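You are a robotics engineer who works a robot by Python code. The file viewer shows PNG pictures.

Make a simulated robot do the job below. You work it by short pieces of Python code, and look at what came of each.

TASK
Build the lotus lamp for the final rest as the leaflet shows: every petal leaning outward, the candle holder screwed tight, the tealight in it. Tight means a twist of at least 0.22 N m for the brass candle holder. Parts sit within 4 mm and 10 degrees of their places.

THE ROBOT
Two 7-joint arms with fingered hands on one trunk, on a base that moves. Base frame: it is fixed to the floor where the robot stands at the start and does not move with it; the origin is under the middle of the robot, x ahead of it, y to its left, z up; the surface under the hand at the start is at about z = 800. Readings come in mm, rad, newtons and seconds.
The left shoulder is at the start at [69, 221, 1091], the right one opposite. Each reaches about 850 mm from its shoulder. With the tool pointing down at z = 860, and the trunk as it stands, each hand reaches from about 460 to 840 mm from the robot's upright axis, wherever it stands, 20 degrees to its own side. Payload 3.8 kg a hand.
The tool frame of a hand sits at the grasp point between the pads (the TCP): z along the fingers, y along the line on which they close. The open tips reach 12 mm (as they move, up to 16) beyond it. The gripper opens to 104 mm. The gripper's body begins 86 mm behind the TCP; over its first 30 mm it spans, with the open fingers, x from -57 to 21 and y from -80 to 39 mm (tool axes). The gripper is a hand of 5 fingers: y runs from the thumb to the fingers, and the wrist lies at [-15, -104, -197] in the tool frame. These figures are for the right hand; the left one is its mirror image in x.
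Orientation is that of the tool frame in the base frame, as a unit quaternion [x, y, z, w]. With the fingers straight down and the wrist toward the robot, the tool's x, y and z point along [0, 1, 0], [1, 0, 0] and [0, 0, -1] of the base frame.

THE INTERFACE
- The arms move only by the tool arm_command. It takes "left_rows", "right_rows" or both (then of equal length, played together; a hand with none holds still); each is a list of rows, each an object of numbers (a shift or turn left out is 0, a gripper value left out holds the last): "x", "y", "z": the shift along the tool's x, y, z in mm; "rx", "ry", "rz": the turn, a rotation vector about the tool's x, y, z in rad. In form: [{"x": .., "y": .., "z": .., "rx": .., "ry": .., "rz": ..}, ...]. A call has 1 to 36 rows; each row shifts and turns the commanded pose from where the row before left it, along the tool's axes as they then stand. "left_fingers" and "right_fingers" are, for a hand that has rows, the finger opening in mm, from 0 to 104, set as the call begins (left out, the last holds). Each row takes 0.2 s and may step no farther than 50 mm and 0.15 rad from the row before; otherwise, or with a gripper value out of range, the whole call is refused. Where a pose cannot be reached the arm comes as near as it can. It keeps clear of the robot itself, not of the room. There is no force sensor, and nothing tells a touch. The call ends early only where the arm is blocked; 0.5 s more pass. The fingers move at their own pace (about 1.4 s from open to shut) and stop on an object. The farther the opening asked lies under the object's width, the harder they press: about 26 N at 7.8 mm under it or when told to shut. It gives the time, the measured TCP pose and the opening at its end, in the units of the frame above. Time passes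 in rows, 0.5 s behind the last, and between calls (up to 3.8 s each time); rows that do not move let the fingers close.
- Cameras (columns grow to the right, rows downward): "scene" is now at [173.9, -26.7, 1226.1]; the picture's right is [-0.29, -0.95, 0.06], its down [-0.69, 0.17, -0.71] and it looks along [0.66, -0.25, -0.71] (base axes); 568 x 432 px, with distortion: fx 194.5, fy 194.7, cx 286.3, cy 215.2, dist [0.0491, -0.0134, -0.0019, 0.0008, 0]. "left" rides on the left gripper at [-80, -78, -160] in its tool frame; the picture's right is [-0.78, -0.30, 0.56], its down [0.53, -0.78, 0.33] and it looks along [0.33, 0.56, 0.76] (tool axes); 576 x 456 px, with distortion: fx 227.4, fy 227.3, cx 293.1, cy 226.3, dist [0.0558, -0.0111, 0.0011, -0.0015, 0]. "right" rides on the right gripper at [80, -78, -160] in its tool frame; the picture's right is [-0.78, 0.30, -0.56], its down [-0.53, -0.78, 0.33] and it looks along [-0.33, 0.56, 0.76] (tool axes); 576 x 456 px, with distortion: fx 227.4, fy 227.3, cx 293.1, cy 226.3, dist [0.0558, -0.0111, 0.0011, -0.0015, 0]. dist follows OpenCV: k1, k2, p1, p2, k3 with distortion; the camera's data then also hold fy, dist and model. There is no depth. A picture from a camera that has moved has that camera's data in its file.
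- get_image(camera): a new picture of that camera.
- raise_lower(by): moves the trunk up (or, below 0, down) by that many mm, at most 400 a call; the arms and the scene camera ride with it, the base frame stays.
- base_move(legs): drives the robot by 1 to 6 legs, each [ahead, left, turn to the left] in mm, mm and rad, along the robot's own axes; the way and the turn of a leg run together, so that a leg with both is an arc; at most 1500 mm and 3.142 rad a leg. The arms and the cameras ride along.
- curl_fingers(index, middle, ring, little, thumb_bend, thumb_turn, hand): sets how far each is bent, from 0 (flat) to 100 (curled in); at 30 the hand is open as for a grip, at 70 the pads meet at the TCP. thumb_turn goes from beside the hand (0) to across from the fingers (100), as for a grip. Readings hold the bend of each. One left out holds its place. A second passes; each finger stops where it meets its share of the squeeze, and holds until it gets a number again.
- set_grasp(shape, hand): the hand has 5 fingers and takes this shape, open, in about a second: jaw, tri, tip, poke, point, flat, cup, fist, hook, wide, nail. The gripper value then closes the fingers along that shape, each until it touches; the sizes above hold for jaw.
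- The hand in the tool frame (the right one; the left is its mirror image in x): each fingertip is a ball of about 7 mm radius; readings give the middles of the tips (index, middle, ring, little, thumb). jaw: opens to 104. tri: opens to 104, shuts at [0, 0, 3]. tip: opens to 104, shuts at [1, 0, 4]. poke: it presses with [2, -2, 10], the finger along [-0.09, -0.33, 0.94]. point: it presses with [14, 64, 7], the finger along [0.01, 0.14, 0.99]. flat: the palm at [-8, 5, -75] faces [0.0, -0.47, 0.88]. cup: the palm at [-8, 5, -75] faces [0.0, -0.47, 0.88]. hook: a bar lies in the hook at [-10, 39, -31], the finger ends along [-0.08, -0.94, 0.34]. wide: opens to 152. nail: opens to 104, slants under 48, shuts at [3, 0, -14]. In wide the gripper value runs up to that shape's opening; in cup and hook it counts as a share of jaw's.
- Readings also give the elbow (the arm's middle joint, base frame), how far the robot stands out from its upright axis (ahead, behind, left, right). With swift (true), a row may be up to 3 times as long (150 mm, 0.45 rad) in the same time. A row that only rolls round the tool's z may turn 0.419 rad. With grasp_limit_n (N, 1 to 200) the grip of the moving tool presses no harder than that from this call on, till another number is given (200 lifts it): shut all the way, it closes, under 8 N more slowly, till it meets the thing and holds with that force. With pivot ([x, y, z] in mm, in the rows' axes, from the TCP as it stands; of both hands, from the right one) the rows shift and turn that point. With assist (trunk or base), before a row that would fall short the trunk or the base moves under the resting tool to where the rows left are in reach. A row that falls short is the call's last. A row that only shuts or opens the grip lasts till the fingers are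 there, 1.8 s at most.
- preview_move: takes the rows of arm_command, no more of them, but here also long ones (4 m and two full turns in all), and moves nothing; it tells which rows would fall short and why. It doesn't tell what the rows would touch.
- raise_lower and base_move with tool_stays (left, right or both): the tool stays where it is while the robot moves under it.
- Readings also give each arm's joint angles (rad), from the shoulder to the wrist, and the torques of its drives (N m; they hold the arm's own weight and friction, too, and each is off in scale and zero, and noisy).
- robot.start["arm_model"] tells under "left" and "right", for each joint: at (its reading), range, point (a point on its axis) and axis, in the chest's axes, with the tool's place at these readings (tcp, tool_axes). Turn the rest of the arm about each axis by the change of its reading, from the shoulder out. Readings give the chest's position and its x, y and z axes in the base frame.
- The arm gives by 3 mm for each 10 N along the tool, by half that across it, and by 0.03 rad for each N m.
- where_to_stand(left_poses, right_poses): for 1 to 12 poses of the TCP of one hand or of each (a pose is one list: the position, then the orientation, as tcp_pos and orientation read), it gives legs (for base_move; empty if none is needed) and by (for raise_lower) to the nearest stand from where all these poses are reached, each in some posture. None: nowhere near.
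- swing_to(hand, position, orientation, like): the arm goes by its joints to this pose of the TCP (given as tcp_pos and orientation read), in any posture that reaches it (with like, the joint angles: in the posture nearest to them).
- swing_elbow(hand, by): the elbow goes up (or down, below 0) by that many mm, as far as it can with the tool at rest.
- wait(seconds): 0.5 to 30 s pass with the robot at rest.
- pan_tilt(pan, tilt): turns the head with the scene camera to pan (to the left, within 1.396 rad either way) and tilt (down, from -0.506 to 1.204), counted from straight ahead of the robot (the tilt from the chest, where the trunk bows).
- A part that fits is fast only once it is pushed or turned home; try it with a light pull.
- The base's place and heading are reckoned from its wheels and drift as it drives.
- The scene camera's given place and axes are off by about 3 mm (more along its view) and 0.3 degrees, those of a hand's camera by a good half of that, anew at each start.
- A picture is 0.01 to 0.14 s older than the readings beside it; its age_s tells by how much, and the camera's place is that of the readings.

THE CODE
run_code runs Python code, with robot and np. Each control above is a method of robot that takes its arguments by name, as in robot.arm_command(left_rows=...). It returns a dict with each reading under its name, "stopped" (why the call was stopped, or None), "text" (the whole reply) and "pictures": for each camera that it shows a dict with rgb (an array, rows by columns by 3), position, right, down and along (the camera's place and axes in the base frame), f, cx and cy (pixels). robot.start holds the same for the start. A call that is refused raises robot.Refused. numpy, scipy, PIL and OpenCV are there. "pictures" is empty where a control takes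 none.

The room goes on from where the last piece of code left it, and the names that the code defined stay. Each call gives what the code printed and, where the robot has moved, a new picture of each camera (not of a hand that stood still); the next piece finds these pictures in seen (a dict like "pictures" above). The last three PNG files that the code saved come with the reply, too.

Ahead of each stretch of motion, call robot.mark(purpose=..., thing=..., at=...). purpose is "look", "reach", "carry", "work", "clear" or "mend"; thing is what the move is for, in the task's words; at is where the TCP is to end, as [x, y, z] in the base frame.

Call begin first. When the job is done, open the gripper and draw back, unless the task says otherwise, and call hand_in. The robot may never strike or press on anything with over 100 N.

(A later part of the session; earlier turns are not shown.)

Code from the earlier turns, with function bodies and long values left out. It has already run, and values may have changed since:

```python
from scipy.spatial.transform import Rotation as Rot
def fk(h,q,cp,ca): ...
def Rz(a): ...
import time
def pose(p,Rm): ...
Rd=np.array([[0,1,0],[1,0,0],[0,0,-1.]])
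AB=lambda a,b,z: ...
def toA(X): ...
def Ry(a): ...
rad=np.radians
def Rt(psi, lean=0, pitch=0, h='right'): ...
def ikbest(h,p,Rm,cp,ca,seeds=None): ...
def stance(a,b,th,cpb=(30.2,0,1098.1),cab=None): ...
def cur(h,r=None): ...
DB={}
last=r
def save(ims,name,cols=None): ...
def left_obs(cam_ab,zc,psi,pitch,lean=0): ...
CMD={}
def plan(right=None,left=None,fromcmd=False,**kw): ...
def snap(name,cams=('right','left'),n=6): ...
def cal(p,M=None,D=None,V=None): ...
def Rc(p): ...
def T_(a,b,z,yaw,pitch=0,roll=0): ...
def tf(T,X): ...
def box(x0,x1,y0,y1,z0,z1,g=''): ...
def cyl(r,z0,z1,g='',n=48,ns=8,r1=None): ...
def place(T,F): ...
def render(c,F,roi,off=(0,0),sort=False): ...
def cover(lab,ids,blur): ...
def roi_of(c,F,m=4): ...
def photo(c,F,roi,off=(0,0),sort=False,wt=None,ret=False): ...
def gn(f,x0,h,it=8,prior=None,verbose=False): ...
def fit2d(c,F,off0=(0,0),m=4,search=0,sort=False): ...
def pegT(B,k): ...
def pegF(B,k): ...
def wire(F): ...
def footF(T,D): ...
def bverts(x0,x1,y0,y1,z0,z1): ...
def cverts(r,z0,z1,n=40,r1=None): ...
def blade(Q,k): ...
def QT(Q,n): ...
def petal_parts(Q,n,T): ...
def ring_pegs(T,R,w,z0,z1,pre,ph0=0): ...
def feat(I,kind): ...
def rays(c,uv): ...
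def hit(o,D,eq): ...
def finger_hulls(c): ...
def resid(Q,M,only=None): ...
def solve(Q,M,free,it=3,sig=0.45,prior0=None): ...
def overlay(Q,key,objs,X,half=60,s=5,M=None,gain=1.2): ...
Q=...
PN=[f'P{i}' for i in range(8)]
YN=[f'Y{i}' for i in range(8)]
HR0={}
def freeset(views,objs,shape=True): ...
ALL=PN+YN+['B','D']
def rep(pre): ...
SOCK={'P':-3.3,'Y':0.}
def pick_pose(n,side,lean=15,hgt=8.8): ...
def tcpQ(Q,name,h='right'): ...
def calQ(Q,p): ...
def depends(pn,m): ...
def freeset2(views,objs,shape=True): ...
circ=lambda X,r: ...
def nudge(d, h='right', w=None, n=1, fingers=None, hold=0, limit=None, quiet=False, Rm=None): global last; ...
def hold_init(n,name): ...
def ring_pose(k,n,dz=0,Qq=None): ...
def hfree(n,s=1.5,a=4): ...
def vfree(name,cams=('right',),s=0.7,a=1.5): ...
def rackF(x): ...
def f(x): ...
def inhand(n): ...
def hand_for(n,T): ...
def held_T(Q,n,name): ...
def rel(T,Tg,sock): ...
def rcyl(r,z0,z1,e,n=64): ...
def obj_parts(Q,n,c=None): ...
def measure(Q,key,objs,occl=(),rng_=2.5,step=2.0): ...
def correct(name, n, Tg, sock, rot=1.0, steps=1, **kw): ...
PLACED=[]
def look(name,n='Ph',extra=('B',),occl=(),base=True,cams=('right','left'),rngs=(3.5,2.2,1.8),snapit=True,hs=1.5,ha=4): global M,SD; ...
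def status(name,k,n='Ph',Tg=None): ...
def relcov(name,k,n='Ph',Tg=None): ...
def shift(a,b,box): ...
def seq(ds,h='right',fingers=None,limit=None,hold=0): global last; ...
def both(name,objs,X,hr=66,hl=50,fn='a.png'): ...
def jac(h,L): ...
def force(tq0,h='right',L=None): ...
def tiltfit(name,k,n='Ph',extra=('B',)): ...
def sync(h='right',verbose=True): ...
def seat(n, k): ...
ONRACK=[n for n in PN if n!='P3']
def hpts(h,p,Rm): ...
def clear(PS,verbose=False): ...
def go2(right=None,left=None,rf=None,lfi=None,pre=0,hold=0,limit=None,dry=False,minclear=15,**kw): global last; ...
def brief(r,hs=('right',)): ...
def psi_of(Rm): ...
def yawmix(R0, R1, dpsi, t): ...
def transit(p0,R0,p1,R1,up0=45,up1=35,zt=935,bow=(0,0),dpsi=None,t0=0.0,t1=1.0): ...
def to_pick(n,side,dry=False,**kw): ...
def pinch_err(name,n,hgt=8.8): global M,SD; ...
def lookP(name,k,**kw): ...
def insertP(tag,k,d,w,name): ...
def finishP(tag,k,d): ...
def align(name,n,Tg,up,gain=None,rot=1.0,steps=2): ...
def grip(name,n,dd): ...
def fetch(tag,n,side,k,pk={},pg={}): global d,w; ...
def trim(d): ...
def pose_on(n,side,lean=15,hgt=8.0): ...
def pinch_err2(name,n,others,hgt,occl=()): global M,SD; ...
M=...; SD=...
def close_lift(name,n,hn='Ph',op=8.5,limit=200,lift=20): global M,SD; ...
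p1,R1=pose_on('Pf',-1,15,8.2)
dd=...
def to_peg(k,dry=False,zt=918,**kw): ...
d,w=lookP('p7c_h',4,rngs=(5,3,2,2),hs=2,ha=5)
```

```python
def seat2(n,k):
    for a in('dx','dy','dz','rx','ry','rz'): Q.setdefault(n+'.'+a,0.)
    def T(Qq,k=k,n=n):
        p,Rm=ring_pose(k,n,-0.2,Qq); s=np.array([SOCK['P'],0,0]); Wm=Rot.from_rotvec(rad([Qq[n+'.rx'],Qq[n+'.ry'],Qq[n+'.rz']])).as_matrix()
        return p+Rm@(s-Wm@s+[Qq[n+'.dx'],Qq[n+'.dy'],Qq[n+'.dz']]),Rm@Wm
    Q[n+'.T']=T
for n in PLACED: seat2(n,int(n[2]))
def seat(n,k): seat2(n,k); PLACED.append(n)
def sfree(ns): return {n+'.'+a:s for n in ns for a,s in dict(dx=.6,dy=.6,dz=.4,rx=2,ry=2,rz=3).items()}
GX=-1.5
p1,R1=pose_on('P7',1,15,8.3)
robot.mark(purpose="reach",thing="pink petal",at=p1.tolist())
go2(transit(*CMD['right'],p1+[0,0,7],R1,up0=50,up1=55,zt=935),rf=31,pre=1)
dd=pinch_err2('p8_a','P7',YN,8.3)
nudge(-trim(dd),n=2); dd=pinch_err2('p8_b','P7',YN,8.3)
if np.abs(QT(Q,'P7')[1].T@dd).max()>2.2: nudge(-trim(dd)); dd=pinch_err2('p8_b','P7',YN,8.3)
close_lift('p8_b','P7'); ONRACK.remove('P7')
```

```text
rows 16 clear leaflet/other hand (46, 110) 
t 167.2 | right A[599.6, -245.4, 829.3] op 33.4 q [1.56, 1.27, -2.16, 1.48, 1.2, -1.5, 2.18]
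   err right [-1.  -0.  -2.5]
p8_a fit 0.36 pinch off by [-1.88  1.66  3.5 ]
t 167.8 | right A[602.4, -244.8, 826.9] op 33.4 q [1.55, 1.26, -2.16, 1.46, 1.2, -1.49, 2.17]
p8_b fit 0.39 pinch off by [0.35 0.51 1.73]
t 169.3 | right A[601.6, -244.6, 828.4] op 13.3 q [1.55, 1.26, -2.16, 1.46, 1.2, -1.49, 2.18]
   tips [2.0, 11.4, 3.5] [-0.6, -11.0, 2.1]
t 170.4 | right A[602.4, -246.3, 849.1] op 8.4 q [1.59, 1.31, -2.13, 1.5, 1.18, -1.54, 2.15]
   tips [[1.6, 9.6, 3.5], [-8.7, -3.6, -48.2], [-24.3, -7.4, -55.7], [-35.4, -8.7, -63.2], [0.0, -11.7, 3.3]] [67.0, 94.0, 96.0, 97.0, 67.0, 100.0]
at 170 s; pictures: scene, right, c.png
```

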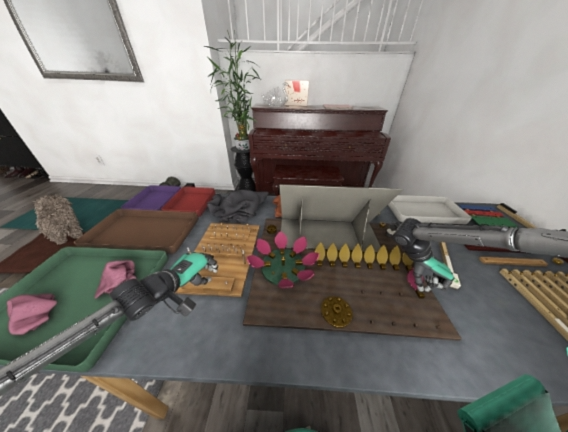

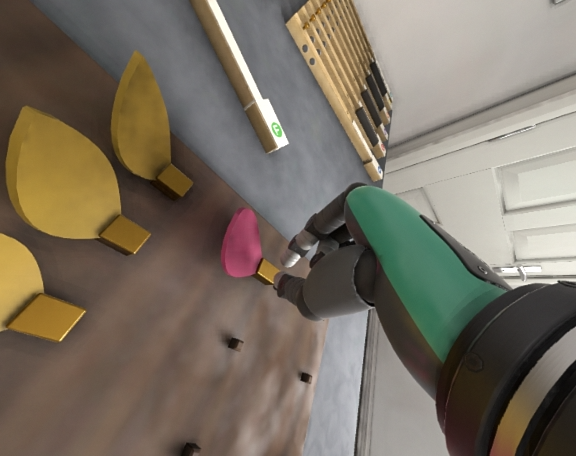

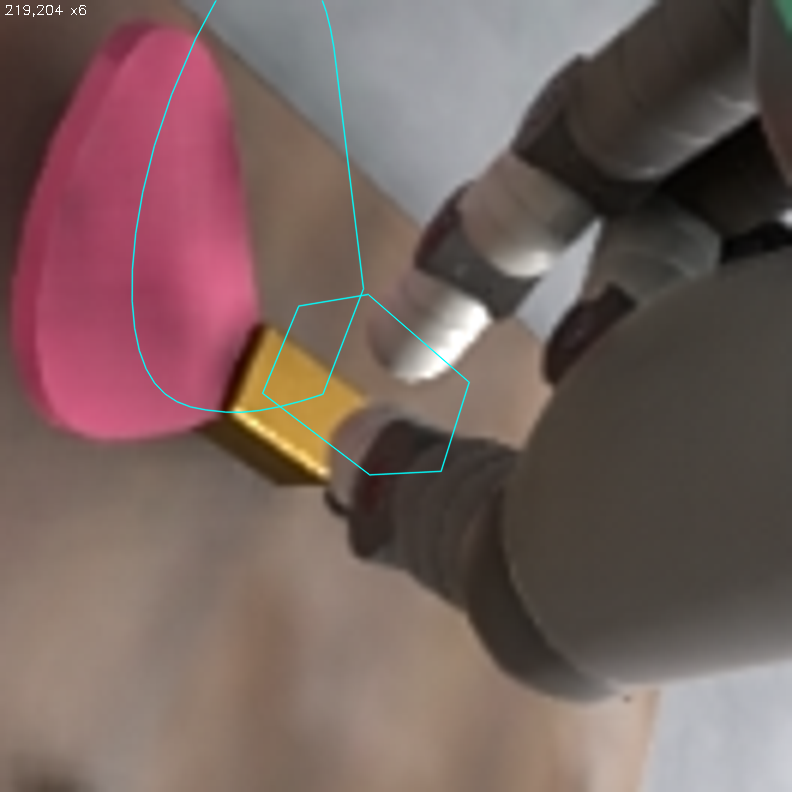

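```python
ONRACK.append('P7')
robot.mark(purpose="mend",thing="pink petal",at=p1.tolist())
dd=pinch_err2('p8_c','P7',YN,7.8)
seq([[0,0,0],-trim(dd)*0.5,-trim(dd)*0.5],fingers=31)
dd=pinch_err2('p8_d','P7',YN,7.8); dl=QT(Q,'P7')[1].T@dd
if np.abs(dl[:2]).max()>2.2 or abs(dl[2])>1.0: nudge(-trim(dd)); dd=pinch_err2('p8_d','P7',YN,7.8)
close_lift('p8_d','P7',op=5.0); ONRACK.remove('P7')
```

```text
p8_c fit 0.36 pinch off by [ 1.31 -1.14 23.13]
t 171.7 | right A[600.6, -245.1, 825.0] op 31.0 q [1.53, 1.26, -2.14, 1.45, 1.2, -1.49, 2.17]
p8_d fit 0.42 pinch off by [ 0.37  0.1  -0.68]
t 172.8 | right A[600.7, -245.7, 824.8] op 12.0 q [1.53, 1.26, -2.14, 1.46, 1.2, -1.49, 2.18]
   tips [0.7, 12.4, 4.3] [0.1, -12.1, 2.3]
t 173.7 | right A[599.6, -244.9, 845.2] op 12.6 q [1.57, 1.31, -2.12, 1.51, 1.18, -1.54, 2.16]
   tips [[0.7, 12.4, 4.3], [-8.4, -2.1, -57.3], [-25.0, -6.0, -64.7], [-35.7, -5.7, -69.9], [0.1, -12.1, 2.3]] [66.0, 100.0, 100.0, 100.0, 66.0, 100.0]
at 174 s; pictures: scene, right, c.png
```

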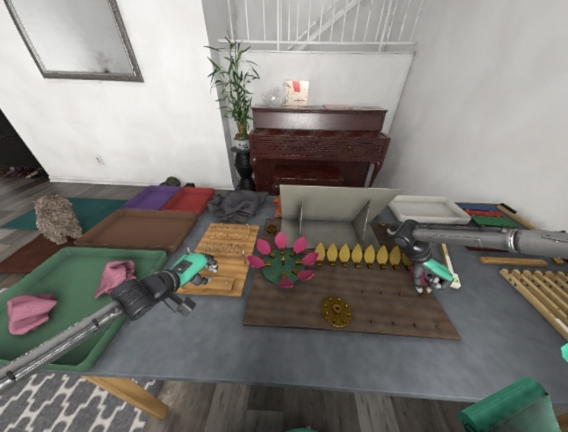

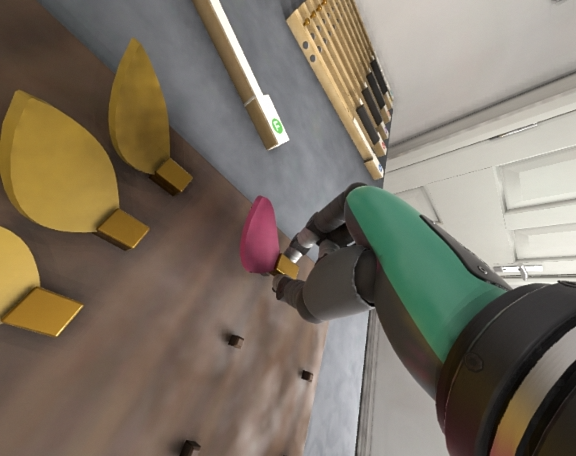

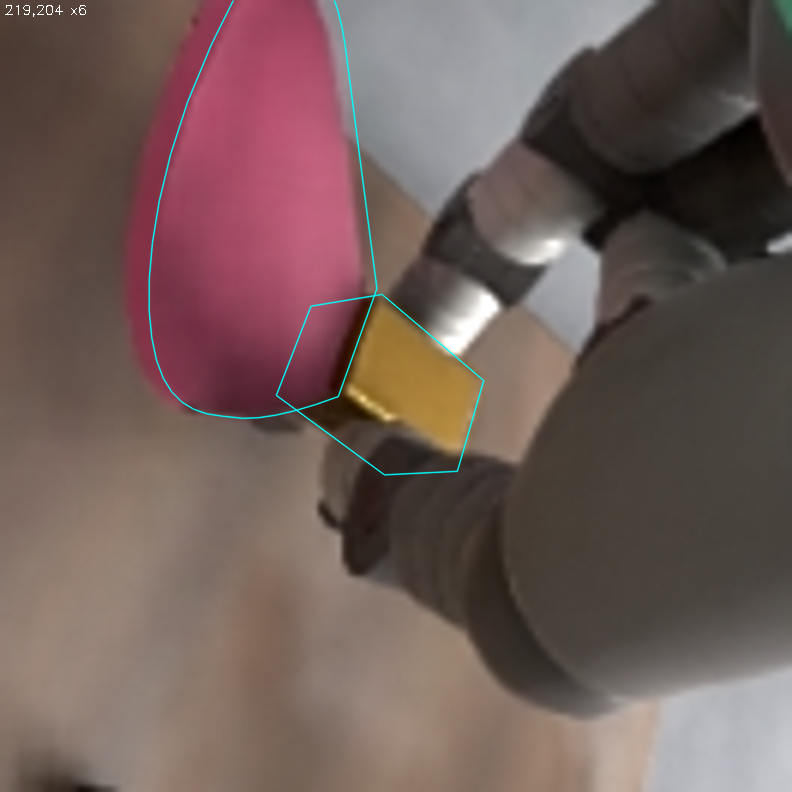

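```python
def fit_held(name,hn='Ph',cams=('right',),rngs=(5,3,2),hs=1.5,ha=4):
    global M,SD
    Q0=dict(Q)
    for rg in rngs:
        M=sum([measure(Q,(name,c),[hn],rng_=rg,step=1.5) for c in cams],[]); e,SD=solve(Q,M,hfree(hn,hs,ha),prior0={k:Q0[k] for k in hfree(hn)})
    print('   in hand',[round(Q[k],2) for k in hfree(hn)],'fit %.2f'%e,sum(len(m['w']) for m in M))
fit_held('p8_du')
to_peg(3,zt=925); print(last['right_fingertips'])
d,w=lookP('p8_h',3,rngs=(5,3,2,2),hs=1.5,ha=5)
both('p8_h',['Ph','B'],ring_pose(3,'Ph',15)[0],80,66,'b.png')
```

```text
in hand [3.12, 0.42, 11.36, 0.51, -1.81, -0.17] fit 0.13 114
rows 29 clear leaflet/other hand (72, 83) 
t 180.0 | right A[629.0, 236.5, 856.3] op 10.8 q [1.62, 0.66, -2.13, 1.74, 0.63, -0.71, 1.05]
   err right [ 1.2  0.4 -1.2]
[[2.5, 11.7, 4.5], [-7.6, -2.0, -58.9], [-25.1, -4.1, -66.4], [-37.0, -4.4, -70.7], [0.9, -11.9, 2.6]]
p8_h fit 0.23 px base [674.31, 202.52, 8.21] inhand [3.76, -0.06, 11.36, 1.74, -3.36, -1.77]
   socket-peg (rad,tan,up) [ 2.47 -1.25 15.89] deg [1.8  1.3  1.58] tcp [628.08 238.46 856.47] cmd [627.8  236.18 857.52]
at 180 s; pictures: scene, right, b.png
```

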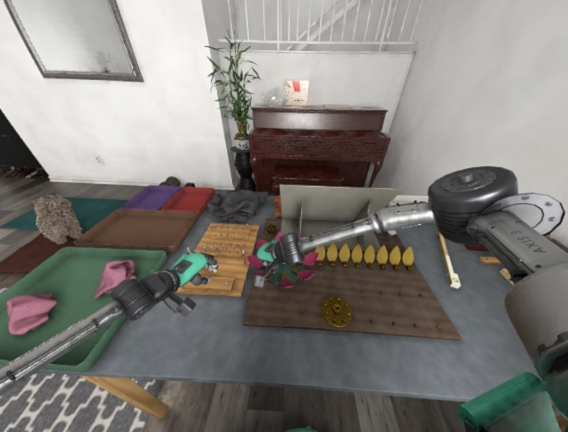

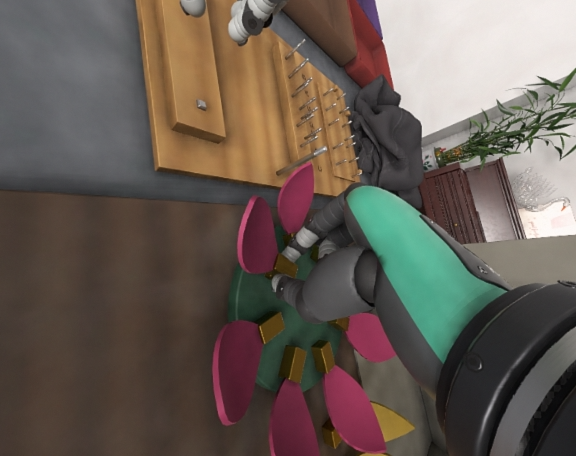

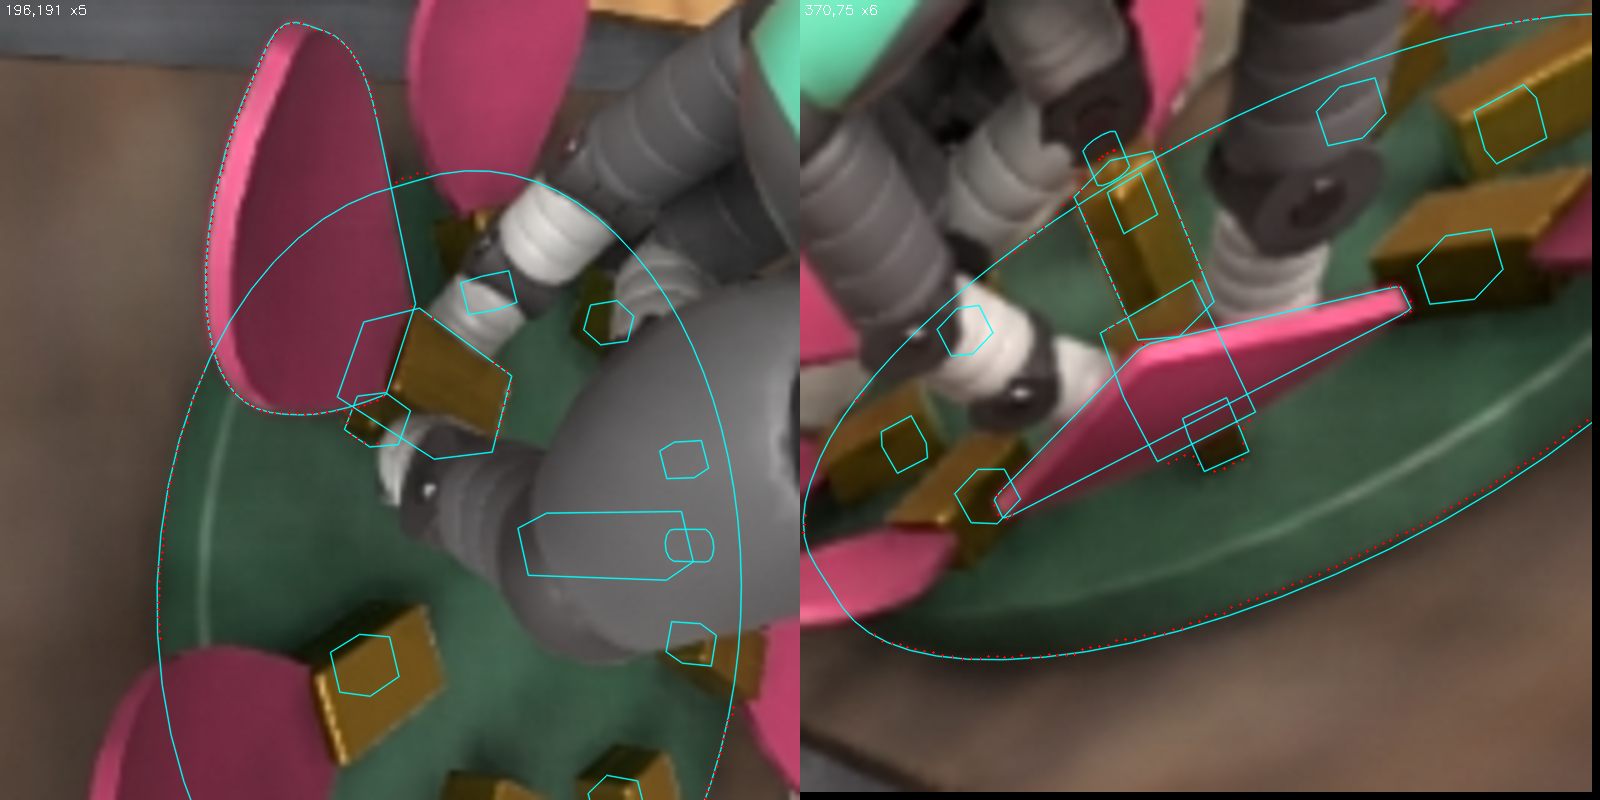

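```python
six=[n for n in PLACED if n!='Ps4']
VL={('p7_h','right'):six,('p7_y','right'):six,('p7c_h','right'):six,('p7_i3','right'):six,('p7_r','right'):six,('p7_rbu','right'):six,('p7_ybu','right'):six,('p8_h','right'):PLACED,('p8_h','left'):PLACED,('p7_y','left'):six}
F=sfree(PLACED)
for (n,c) in VL: F.update(vfree(n,(c,),0.9,1.8))
F.update({'B.a':.5,'B.b':.5,'B.yaw':.3})
for rg in (4,2.5,2):
    M=sum([measure(Q,k,o+['B'],['Ph'] if k[0] in('p8_h','p7c_h') else [],rng_=rg,step=3) for k,o in VL.items()],[]); e,SD=solve(Q,M,F,prior0={k:0 for k in sfree(PLACED)})
print(e,[round(Q[k],2) for k in('B.a','B.b','B.yaw')])
for n in PLACED: print(n,[round(Q[k],1) for k in sfree([n])])
def lookP(name,k,**kw):
    look(name,extra=['B']+PLACED,**kw); return status(name,k)
d,w=lookP('p8_h',3,snapit=False,rngs=(3,2,2))
insertP('p8',3,d,w,'p8_h')
```

```text
0.20442467992853106 [674.48, 202.63, 8.56]
Ps1 [-0.4, -0.0, 0.2, 0.4, 0.2, 1.9]
Ps0 [-0.2, -0.3, 0.1, 0.4, 0.3, 1.7]
Ps7 [-0.2, 0.1, -0.0, 0.8, 0.1, -1.1]
Ps6 [0.4, 0.1, -0.0, 0.5, 0.4, -1.1]
Ps5 [0.3, -0.0, -0.1, 0.5, 0.2, 1.7]
Ps2 [0.1, 0.2, 0.3, -0.9, 0.8, 0.1]
Ps4 [0.0, 0.1, 0.0, 0.1, 0.5, 2.1]
p8_h fit 0.22 px base [674.65, 202.64, 8.59] inhand [3.74, -0.03, 11.35, 1.73, -3.39, -1.74]
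   socket-peg (rad,tan,up) [ 2.18 -1.   15.63] deg [1.81 1.37 1.18] tcp [628.24 237.93 856.2 ] cmd [627.8  236.18 857.52]
p8_h2 fit 0.22 px base [675.08, 202.28, 8.55] inhand [3.32, 0.33, 11.23, 1.63, -3.99, 1.24]
   socket-peg (rad,tan,up) [ 1.47 -0.29 10.43] deg [-0.67  0.58 -2.76] tcp [628.51 236.35 850.8 ] cmd [628.66 234.27 851.75]
p8_h3 fit 0.23 px base [675.08, 201.98, 8.58] inhand [3.03, 0.47, 11.59, 1.02, -4.37, 1.14]
   socket-peg (rad,tan,up) [-0.36  0.37  9.19] deg [-0.78  0.64 -0.03] tcp [629.23 234.39 849.85] cmd [629.37 233.5  851.17]
t 182.9 | right A[629.9, 234.6, 846.3] op 13.7 q [1.58, 0.69, -2.12, 1.73, 0.59, -0.64, 1.05]
p8_i fit 0.23 px base [675.12, 202.14, 8.58] inhand [2.61, 0.1, 11.22, 1.99, -4.79, 0.35]
   socket-peg (rad,tan,up) [0.36 0.15 4.73] deg [0.32 1.05 0.52] tcp [628.75 235.61 844.91] cmd [629.33 233.81 845.98]
t 184.4 | right A[629.3, 236.1, 841.1] op 11.5 q [1.56, 0.69, -2.12, 1.72, 0.57, -0.64, 1.06]
p8_s fit 0.23 px base [674.69, 202.04, 8.62] inhand [1.97, 0.27, 11.0, 2.13, -4.22, -1.52]
   socket-peg (rad,tan,up) [ 0.15  0.04 -0.49] deg [0.85 0.52 2.31] tcp [627.89 235.56 839.39] cmd [629.33 233.81 840.25]
at 184 s; pictures: scene, right, a.png
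```

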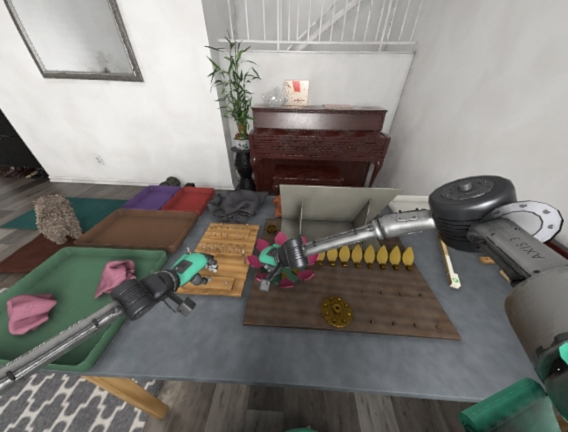

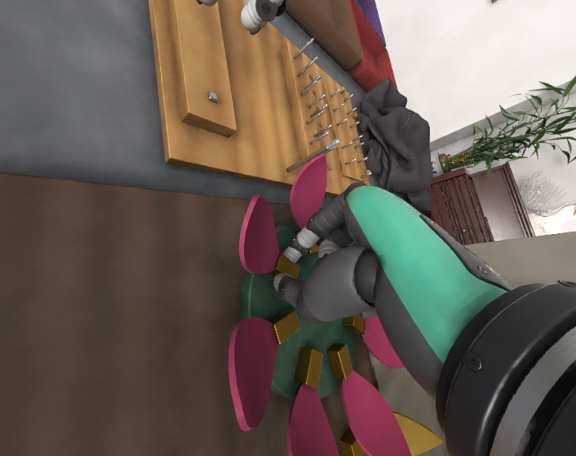

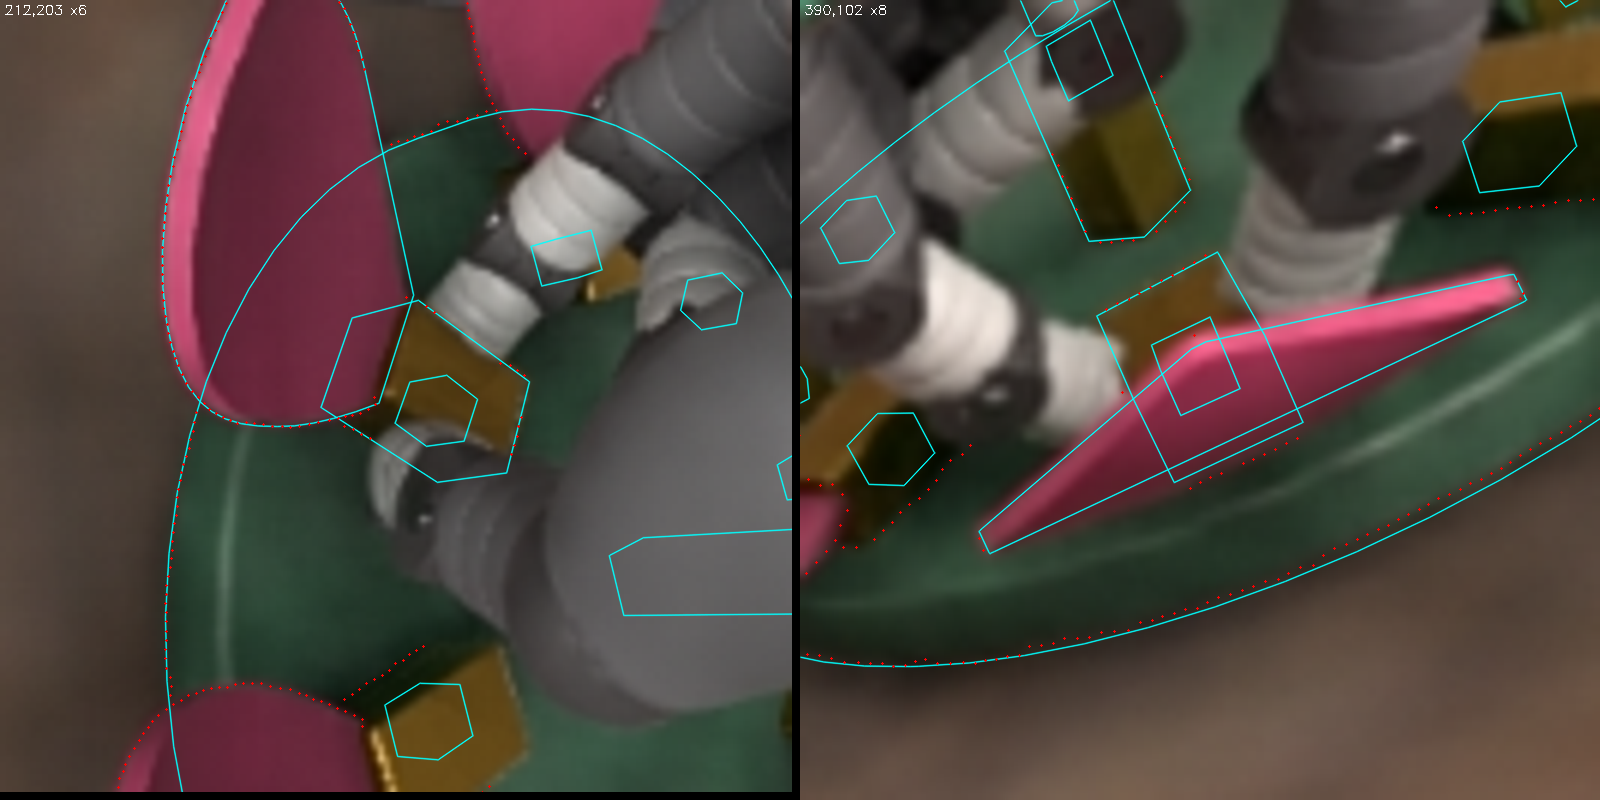

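```python
VY={('p8_a','right'):YN+['P7'],('p8_c','right'):YN+['P7'],('p7_r','right'):YN+['D','B'],('p7_rb','right'):YN+['D','B'],('p7_ybu','right'):YN+['D','B'],('p7_y','right'):YN+['B'],('p7_h','right'):YN+['B'],('p3_s','right'):YN+['B'],('p1_h','left'):YN[:2]+['B'],('start','right'):ALL,('start','left'):ALL,('s1_high','right'):ALL,('p1_pre','right'):PN,('p1_at','right'):PN,('p2_h','right'):['B'],('p1_h','right'):['B','D']}
OC={k:(six if k[0].startswith('p7') else []) for k in VY}
OC['p3_s','right']=['Ps1','Ps0','Ps7']; OC['p2_h','right']=['Ps1']
t0=time.time()
for rg in (3,2,2):
    M=sum([measure(Q,k,o,OC[k],rng_=rg,step=3) for k,o in VY.items()],[]); F=freeset2(list(VY),ALL)
    for k in list(F):
        if k.startswith(('P.','m.scene')): del F[k]
    F['Y.x0']=2
    e,SD=solve(Q,M,F); print(round(e,3),end=' ')
for pre in ['zb','m.','B.','D.','Y.']: rep(pre)
print([[round(Q[n+'.'+k],1) for k in('a','b','yaw')] for n in YN],time.time()-t0)
save([overlay(Q,('p8_a','right'),YN,(100,190),133,3,M),overlay(Q,('p7_ybu','right'),YN+['D'],(200,300),200,2,M)],'a.png')
```

```text
0.219 0.199 0.2 {'zb': (812.95, 0.86)}
{'m.right.0': (0.63, 0.64), 'm.right.1': (-0.2, 0.33), 'm.right.2': (2.18, 0.63), 'm.right.3': (-0.71, 0.85), 'm.right.4': (4.31, 0.85), 'm.right.5': (-1.26, 0.85), 'm.left.0': (1.49, 0.93), 'm.left.1': (-0.19, 0.91), 'm.left.2': (-2.73, 0.94), 'm.left.3': (-0.67, 1.81), 'm.left.4': (2.28, 1.84), 'm.left.5': (-0.34, 1.65)}
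{'B.a': (674.42, 0.31), 'B.b': (202.63, 0.3), 'B.yaw': (8.61, 0.1), 'B.r': (79.78, 0.14), 'B.h': (15.71, 0.23), 'B.R': (53.03, 0.1), 'B.pw': (6.7, 0.09), 'B.ph': (7.7, 0.21), 'B.sw': (9.66, 0.1), 'B.sh': (33.24, 0.36), 'B.syaw': (-2.07, 1.49), 'B.th': (7.69, 0.55), 'B.tr': (2.99, 0.17)}
{'D.a': (525.66, 0.27), 'D.b': (29.08, 0.29), 'D.r': (45.82, 0.1), 'D.h': (4.18, 0.29)}
{'Y.L': (18.01, 0.32), 'Y.W': (14.49, 0.08), 'Y.H': (13.56, 0.21), 'Y.z0': (9.51, 0.52), 'Y.Lb': (73.62, 0.76), 'Y.al0': (42.67, 0.63), 'Y.al1': (79.83, 0.69), 'Y.t': (2.67, 0.16), 'Y.cup': (-0.26, 0.39), 'Y.w0': (8.88, 0.6), 'Y.w1': (16.38, 0.27), 'Y.w2': (19.58, 0.08), 'Y.w3': (18.69, 0.11), 'Y.w4': (14.7, 0.13), 'Y.w5': (8.73, 0.12), 'Y.w6': (0.57, 0.17), 'Y.x0': (0.44, 0.61)}
[[699.1, 66.1, 1.2], [699.9, 20.3, 1.2], [701.0, -25.5, 0.7], [701.7, -71.5, 0.5], [702.6, -117.6, 1.7], [703.7, -164.0, 1.4], [704.4, -210.0, 1.0], [705.1, -256.0, 1.1]] 9.47737741470337
at 184 s; pictures: a.png
```

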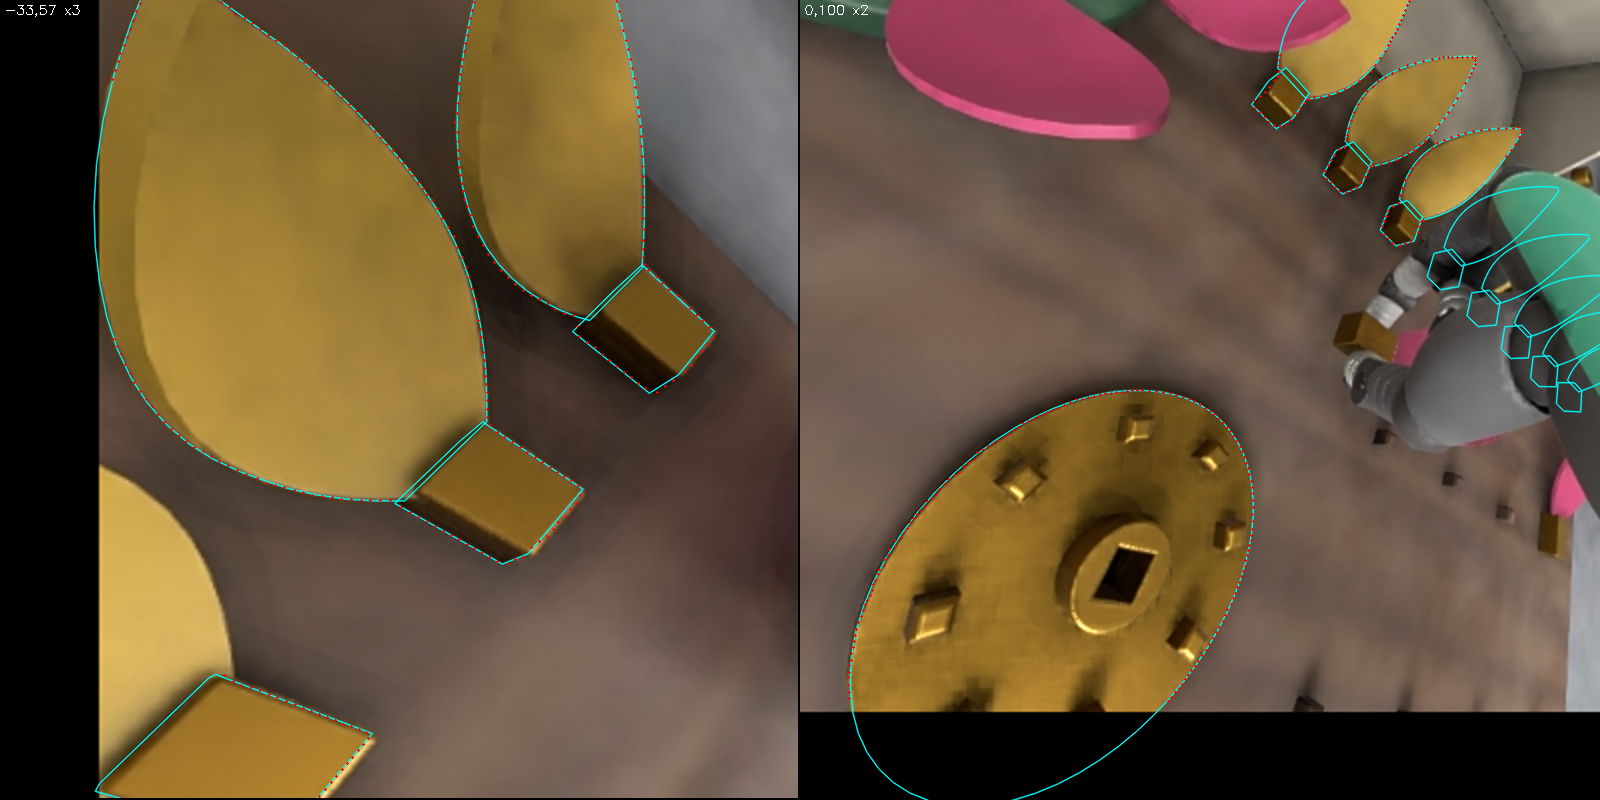

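```python
_tr=[240,140,0]; _px=np.polyfit(_tr,[-27.4,-14.2,31.1],2); _pz=np.polyfit(_tr,[1347,1243.8,1098.1],1); _pt=np.polyfit(_tr,[.0055,.054,.2076],2)
def trunk(tr): return (np.polyval(_px,tr),0,np.polyval(_pz,tr)),Ry(np.polyval(_pt,tr)).T
LC=np.array([674.3,202.6])
T2=[('spacer35','right',AB(960,-247,825),Rt(35)),('tea30','right',AB(891,-260,825),Rt(30)),('ctr35','right',AB(*LC,842),Rt(35))]
T2+=[(f'disc{p}','right',AB(525,30,828),Rt(p)) for p in (90,130,-60)]+[(f'Ldisc{p}','left',AB(525,30,828),Rt(p,0,0,'left')) for p in (-60,-100)]
T2+=[('holder','left',AB(875,268,825),Rt(-25,0,0,'left'))]+[(f'scr{p}','left',AB(*LC,875),Rt(p,0,0,'left')) for p in (40,-120)]
T2+=[('y0','right',AB(731,66,855),Rt(0,0,-27)),('y7','right',AB(735,-256,855),Rt(0,0,-27))]
for ph in [31,121,211,-104,-59]: T2.append((f'ypl{ph}','right',AB(*(LC+68*np.array([np.cos(rad(ph)),np.sin(rad(ph))])),895),Rt(ph,0,-27)))
SS=[(200,30,0.05,0),(180,30,0.15,0),(210,60,0.0,-20),(240,60,-0.1,-40),(165,0,0.15,40)]
rows={}; t0=time.time()
for s_ in SS:
    cp_,ca_=stance(*s_[:3],*trunk(s_[3]))
    for n,h,p,Rm in T2:
        sc,q=ikbest(h,p,Rm,cp_,ca_,seeds=[[1.3,1.2,-1.7,1.6,1.0,-1.2,0.6],[1.3,1.2,-1.7,1.6,2.0,-1.0,-1.6],[.6,.9,0,1.6,1.0,-1.2,2.0]]); rows.setdefault(n,[]).append(round(sc,2))
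print(SS)
for n,v in rows.items(): print(n.ljust(12),[float(x) for x in v])
print(time.time()-t0)
```

```text
[(200, 30, 0.05, 0), (180, 30, 0.15, 0), (210, 60, 0.0, -20), (240, 60, -0.1, -40), (165, 0, 0.15, 40)]
spacer35     [1.0, 0.94, 1.02, 1.02, 0.71]
tea30        [1.04, 0.96, 1.03, 0.91, 1.1]
ctr35        [0.5, 0.46, 0.39, 0.37, 0.69]
disc90       [-0.21, -0.22, -0.35, -0.47, 0.07]
disc130      [0.14, 0.13, 0.06, 0.0, 0.32]
disc-60      [0.0, 0.0, -0.4, -0.04, -0.08]
Ldisc-60     [0.31, 0.46, 0.25, 0.06, 0.57]
Ldisc-100    [0.57, 0.59, 0.5, 0.27, 0.63]
holder       [0.48, -0.2, 0.67, 0.97, -0.49]
scr40        [0.6, 0.55, 0.56, 0.33, 0.6]
scr-120      [0.49, 0.37, 0.54, 0.59, -0.06]
y0           [0.6, 0.6, 0.6, 0.58, 0.6]
y7           [0.59, 0.63, 0.59, 0.5, 0.72]
ypl31        [0.61, 0.6, 0.6, 0.57, 0.61]
ypl121       [0.56, 0.6, 0.6, 0.46, 0.56]
ypl211       [0.6, 0.6, 0.59, 0.59, 0.6]
ypl-104      [0.13, 0.12, 0.13, 0.18, 0.06]
ypl-59       [0.53, 0.52, 0.54, 0.51, 0.56]
32.57242774963379
at 184 s; pictures: none, as the robot has not moved
```

```python
robot.mark(purpose="reach",thing="brass spacer",at=AB(960,-247,825).tolist())
p0,R0=CMD['right']
go2([(p0+[0,0,55],R0),(AB(625,120,985),Rt(52,8)),(AB(640,-230,1095),Rt(50))],rf=31,pre=1)
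snap('pinkdone',('left','scene','right'))
r=robot.set_grasp(shape='tri',hand='right'); last=r; print(r['right_fingertips'],r['right_bend'])
r=robot.raise_lower(by=-140,tool_stays='left'); last=r; brief(r,('right','left')); print(r['chest position'],r['chest axes'],r['robot x, y, heading'],r['trunk travel left (down, up)'])
x0,y0,th0=r['robot x, y, heading']
def probe2(a,b,th,reach=650):
    B=Rz(th); o=AB(a,b,0)
    ps=[pose(o+B@np.array([reach,s*221,880]),B@Rd) for s in (1,-1)]
    r=robot.where_to_stand(left_poses=[ps[0]],right_poses=[ps[1]]); L=r.get('legs')
    print((a,b,th),r['text'].replace('\n',' '),toA(np.array([x0,y0,0])+Rz(th0)@[L[0][0],L[0][1],0]).round() if L else '')
for a,re_ in [(205,740),(205,765),(230,765),(260,765)]: probe2(a,25,0.05,re_)
```

```text
rows 16 clear leaflet/other hand (112, 95) 
t 188.8 | right A[641.7, -230.9, 1093.8] op 32.7 q [2.16, 1.84, -1.83, 1.57, 1.88, -1.36, -0.76]
   err right [ 1.7 -0.9 -1.2]
[[8.7, 56.8, 3.4], [-9.6, 53.2, 4.3], [-24.7, -6.8, -55.2], [-35.9, -8.2, -61.8], [-1.1, -58.3, 2.1]] [31.0, 35.0, 95.0, 96.0, 30.0, 97.0]
t 192.5 | right A[640.1, -230.5, 956.5] op 103.4 q [1.49, 1.99, -1.23, 1.68, 2.17, -1.2, -0.87] | left A[578.9, 423.1, 877.2] op 14.0 q [1.05, 1.0, -1.03, 2.12, 0.72, -0.69, 0.55]
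[169.4, 122.3, 1101.4] [[0.9779, 0.0488, -0.2034], [-0.0499, 0.9988, 0.0], [0.2032, 0.0101, 0.9791]] [139.1, 121.0, 0.046] [-177.0, 279.0]
(205, 25, 0.05) legs: [[150.0, 75.0, 0.0]] by: 0.0 [208. 281.   0.]
(205, 25, 0.05) legs: [[150.0, 75.0, 0.0]] by: 0.0 [208. 281.   0.]
(230, 25, 0.05) legs: [[150.0, 75.0, 0.0]] by: 0.0 [208. 281.   0.]
(260, 25, 0.05) legs: None by: None
at 193 s; pictures: scene, right
```

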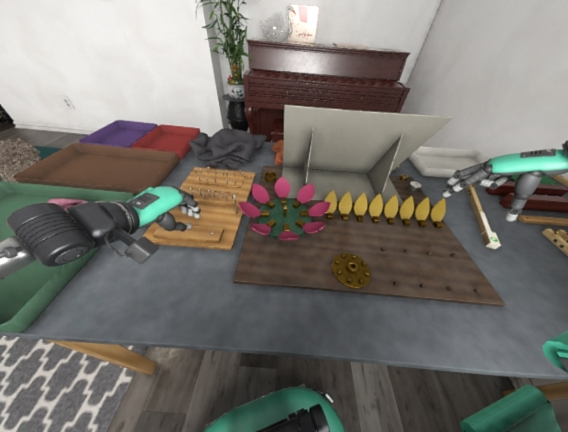

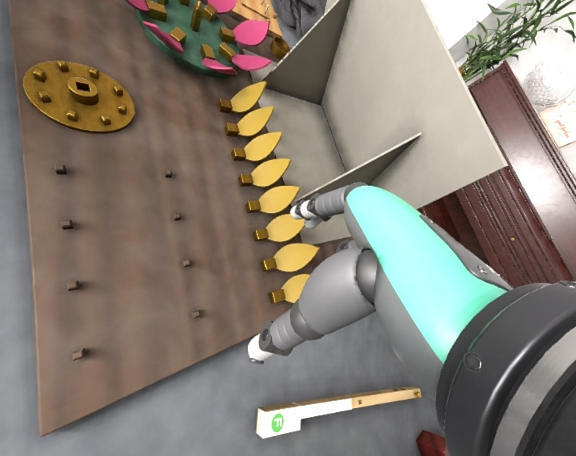

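```python
snap('s1_end',('left','right','scene'))
cp_,ca_=stance(205,25,0.046,*trunk(2))
sc,q=ikbest('left',*cur('left'),cp_,ca_,seeds=[last['left_joint angles']]); print(sc,q.round(2),toA(fk('left',q,cp_,ca_)[2][3]).round())
if sc>0.15:
    v=Rz(-th0)@(AB(205,25,0)-[x0,y0,0])
    r=robot.base_move(legs=[[float(v[0]),float(v[1]),0]],tool_stays='left'); last=r; brief(r,('right','left')); print(r['robot x, y, heading'],toA(np.r_[r['robot x, y, heading'][:2],0]))
```

```text
0.2908934706410764 [ 0.16  1.82 -0.33  2.22  1.99 -0.05 -0.46] [ 119.  534. 1153.]
t 196.5 | right A[752.8, -367.9, 954.5] op 103.4 q [1.49, 1.99, -1.24, 1.68, 2.17, -1.2, -0.87] | left A[582.2, 418.7, 877.5] op 14.0 q [0.96, 1.65, -1.04, 2.22, 1.64, -0.24, -0.23]
[203.6, -43.8, 0.047] [207.13046  21.62662   0.     ]
at 196 s; pictures: scene, right, left
```

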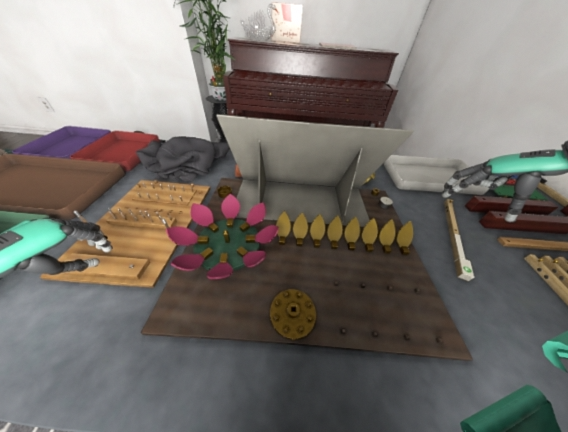

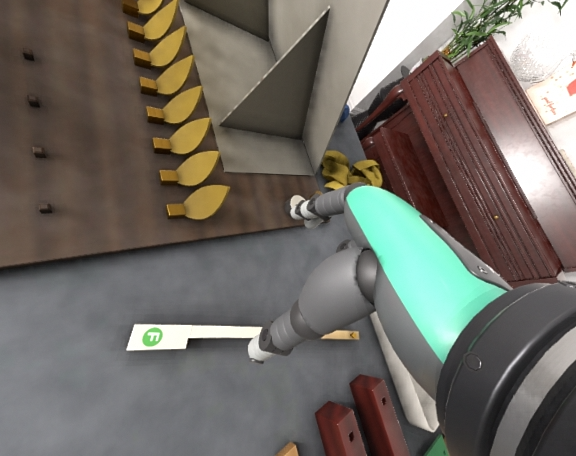

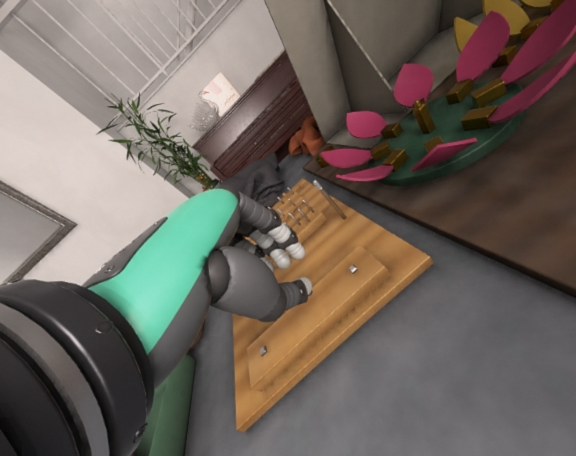

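```python
STANCE='s2'; snap('s2_0',('left','right','scene'))
Q.update({'d.s2.0':0.,'d.s2.1':0.,'d.s2.2':0.})
LAND=['B']+PLACED+YN+['D']
V2=[('s2_0','left'),('s2_0','right'),('s2_0','scene'),('s1_end','left'),('s1_end','right'),('s1_end','scene'),('pinkdone','left'),('pinkdone','scene')]
F={'d.s2.0':8,'d.s2.1':8,'d.s2.2':10,**sfree(['Ps3'])}
for n,c in V2: F.update(vfree(n,(c,),0.7,1.5))
for i in range(6): F[f'm.scene.{i}']=2.5 if i<3 else 4
for rg in (5,4,3,2,2):
    M=sum([measure(Q,k,LAND,rng_=rg if k[1]!='scene' else min(rg,2.5),step=3) for k in V2],[]); e,SD=solve(Q,M,F,prior0={k:0 for k in sfree(['Ps3'])})
print(e); rep('d.'); rep('Ps3'); rep('m.s')
def rebase(stn):
    d=np.array([Q[f'd.{stn}.{i}'] for i in range(3)]); Z=Rz(d[2]/1000); o=AB(600,0,0); inv=lambda X:Z.T@(X-o-[d[0],d[1],0])+o
    for k in [k for k in Q if k.endswith('.a')]:
        n=k[:-2]; X=toA(inv(AB(Q[n+'.a'],Q[n+'.b'],0))); Q[n+'.a'],Q[n+'.b']=float(X[0]),float(X[1])
        if n+'.yaw' in Q: Q[n+'.yaw']-=np.degrees(d[2]/1000)
    for s in {p['stance'] for p in DB.values()}:
        for i in range(3): Q[f'd.{s}.{i}']=Q.get(f'd.{s}.{i}',0)-d[i]
rebase('s2'); print([round(Q[k],2) for k in('B.a','B.b','B.yaw','D.a','D.b')])
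for h in('right','left'): CMD[h]=cur(h); pn,Rn,rs=sync(h); CMD[h]=(pn,Rn)
Q.update({'C.a':876,'C.b':268,'C.yaw':0,'C.r':22,'C.h':16,'S.a':960,'S.b':-247,'S.yaw':0,'S.r':12,'S.h':17,'T.a':891,'T.b':-260,'T.yaw':0,'T.r':19,'T.h':16})
save([overlay(Q,('p1_h','right'),['C'],AB(876,268,820),40,8),overlay(Q,('p4_s','right'),['C'],AB(876,268,820),40,8),overlay(Q,('s2_0','scene'),['S','T'],AB(920,-250,820),20,16),overlay(Q,('high','right'),['S','T'],AB(920,-250,820),20,16)],'a.png',2)
```

```text
0.2636639622183756
{'d.s2.0': (-1.63, 0.54), 'd.s2.1': (1.33, 0.5), 'd.s2.2': (0.84, 1.07)}
{'Ps3.dx': (0.01, 0.4), 'Ps3.dy': (-0.18, 0.29), 'Ps3.dz': (-0.14, 0.27), 'Ps3.rx': (-0.47, 0.89), 'Ps3.ry': (-0.08, 0.34), 'Ps3.rz': (3.04, 0.42)}
{'m.scene.0': (1.0, 0.95), 'm.scene.1': (-2.16, 1.22), 'm.scene.2': (0.33, 0.69), 'm.scene.3': (1.7, 2.11), 'm.scene.4': (1.07, 1.56), 'm.scene.5': (-5.28, 1.24)}
[676.54, 201.8, np.float64(8.56), 527.65, 28.38]
sync right [-0.8   1.98  0.54] [-0.04 -0.05 -0.09] res 0.46
sync left [-1.39 -0.16  0.4 ] [-0.2  -0.16  0.01] res 0.37
at 196 s; pictures: scene, a.png
```

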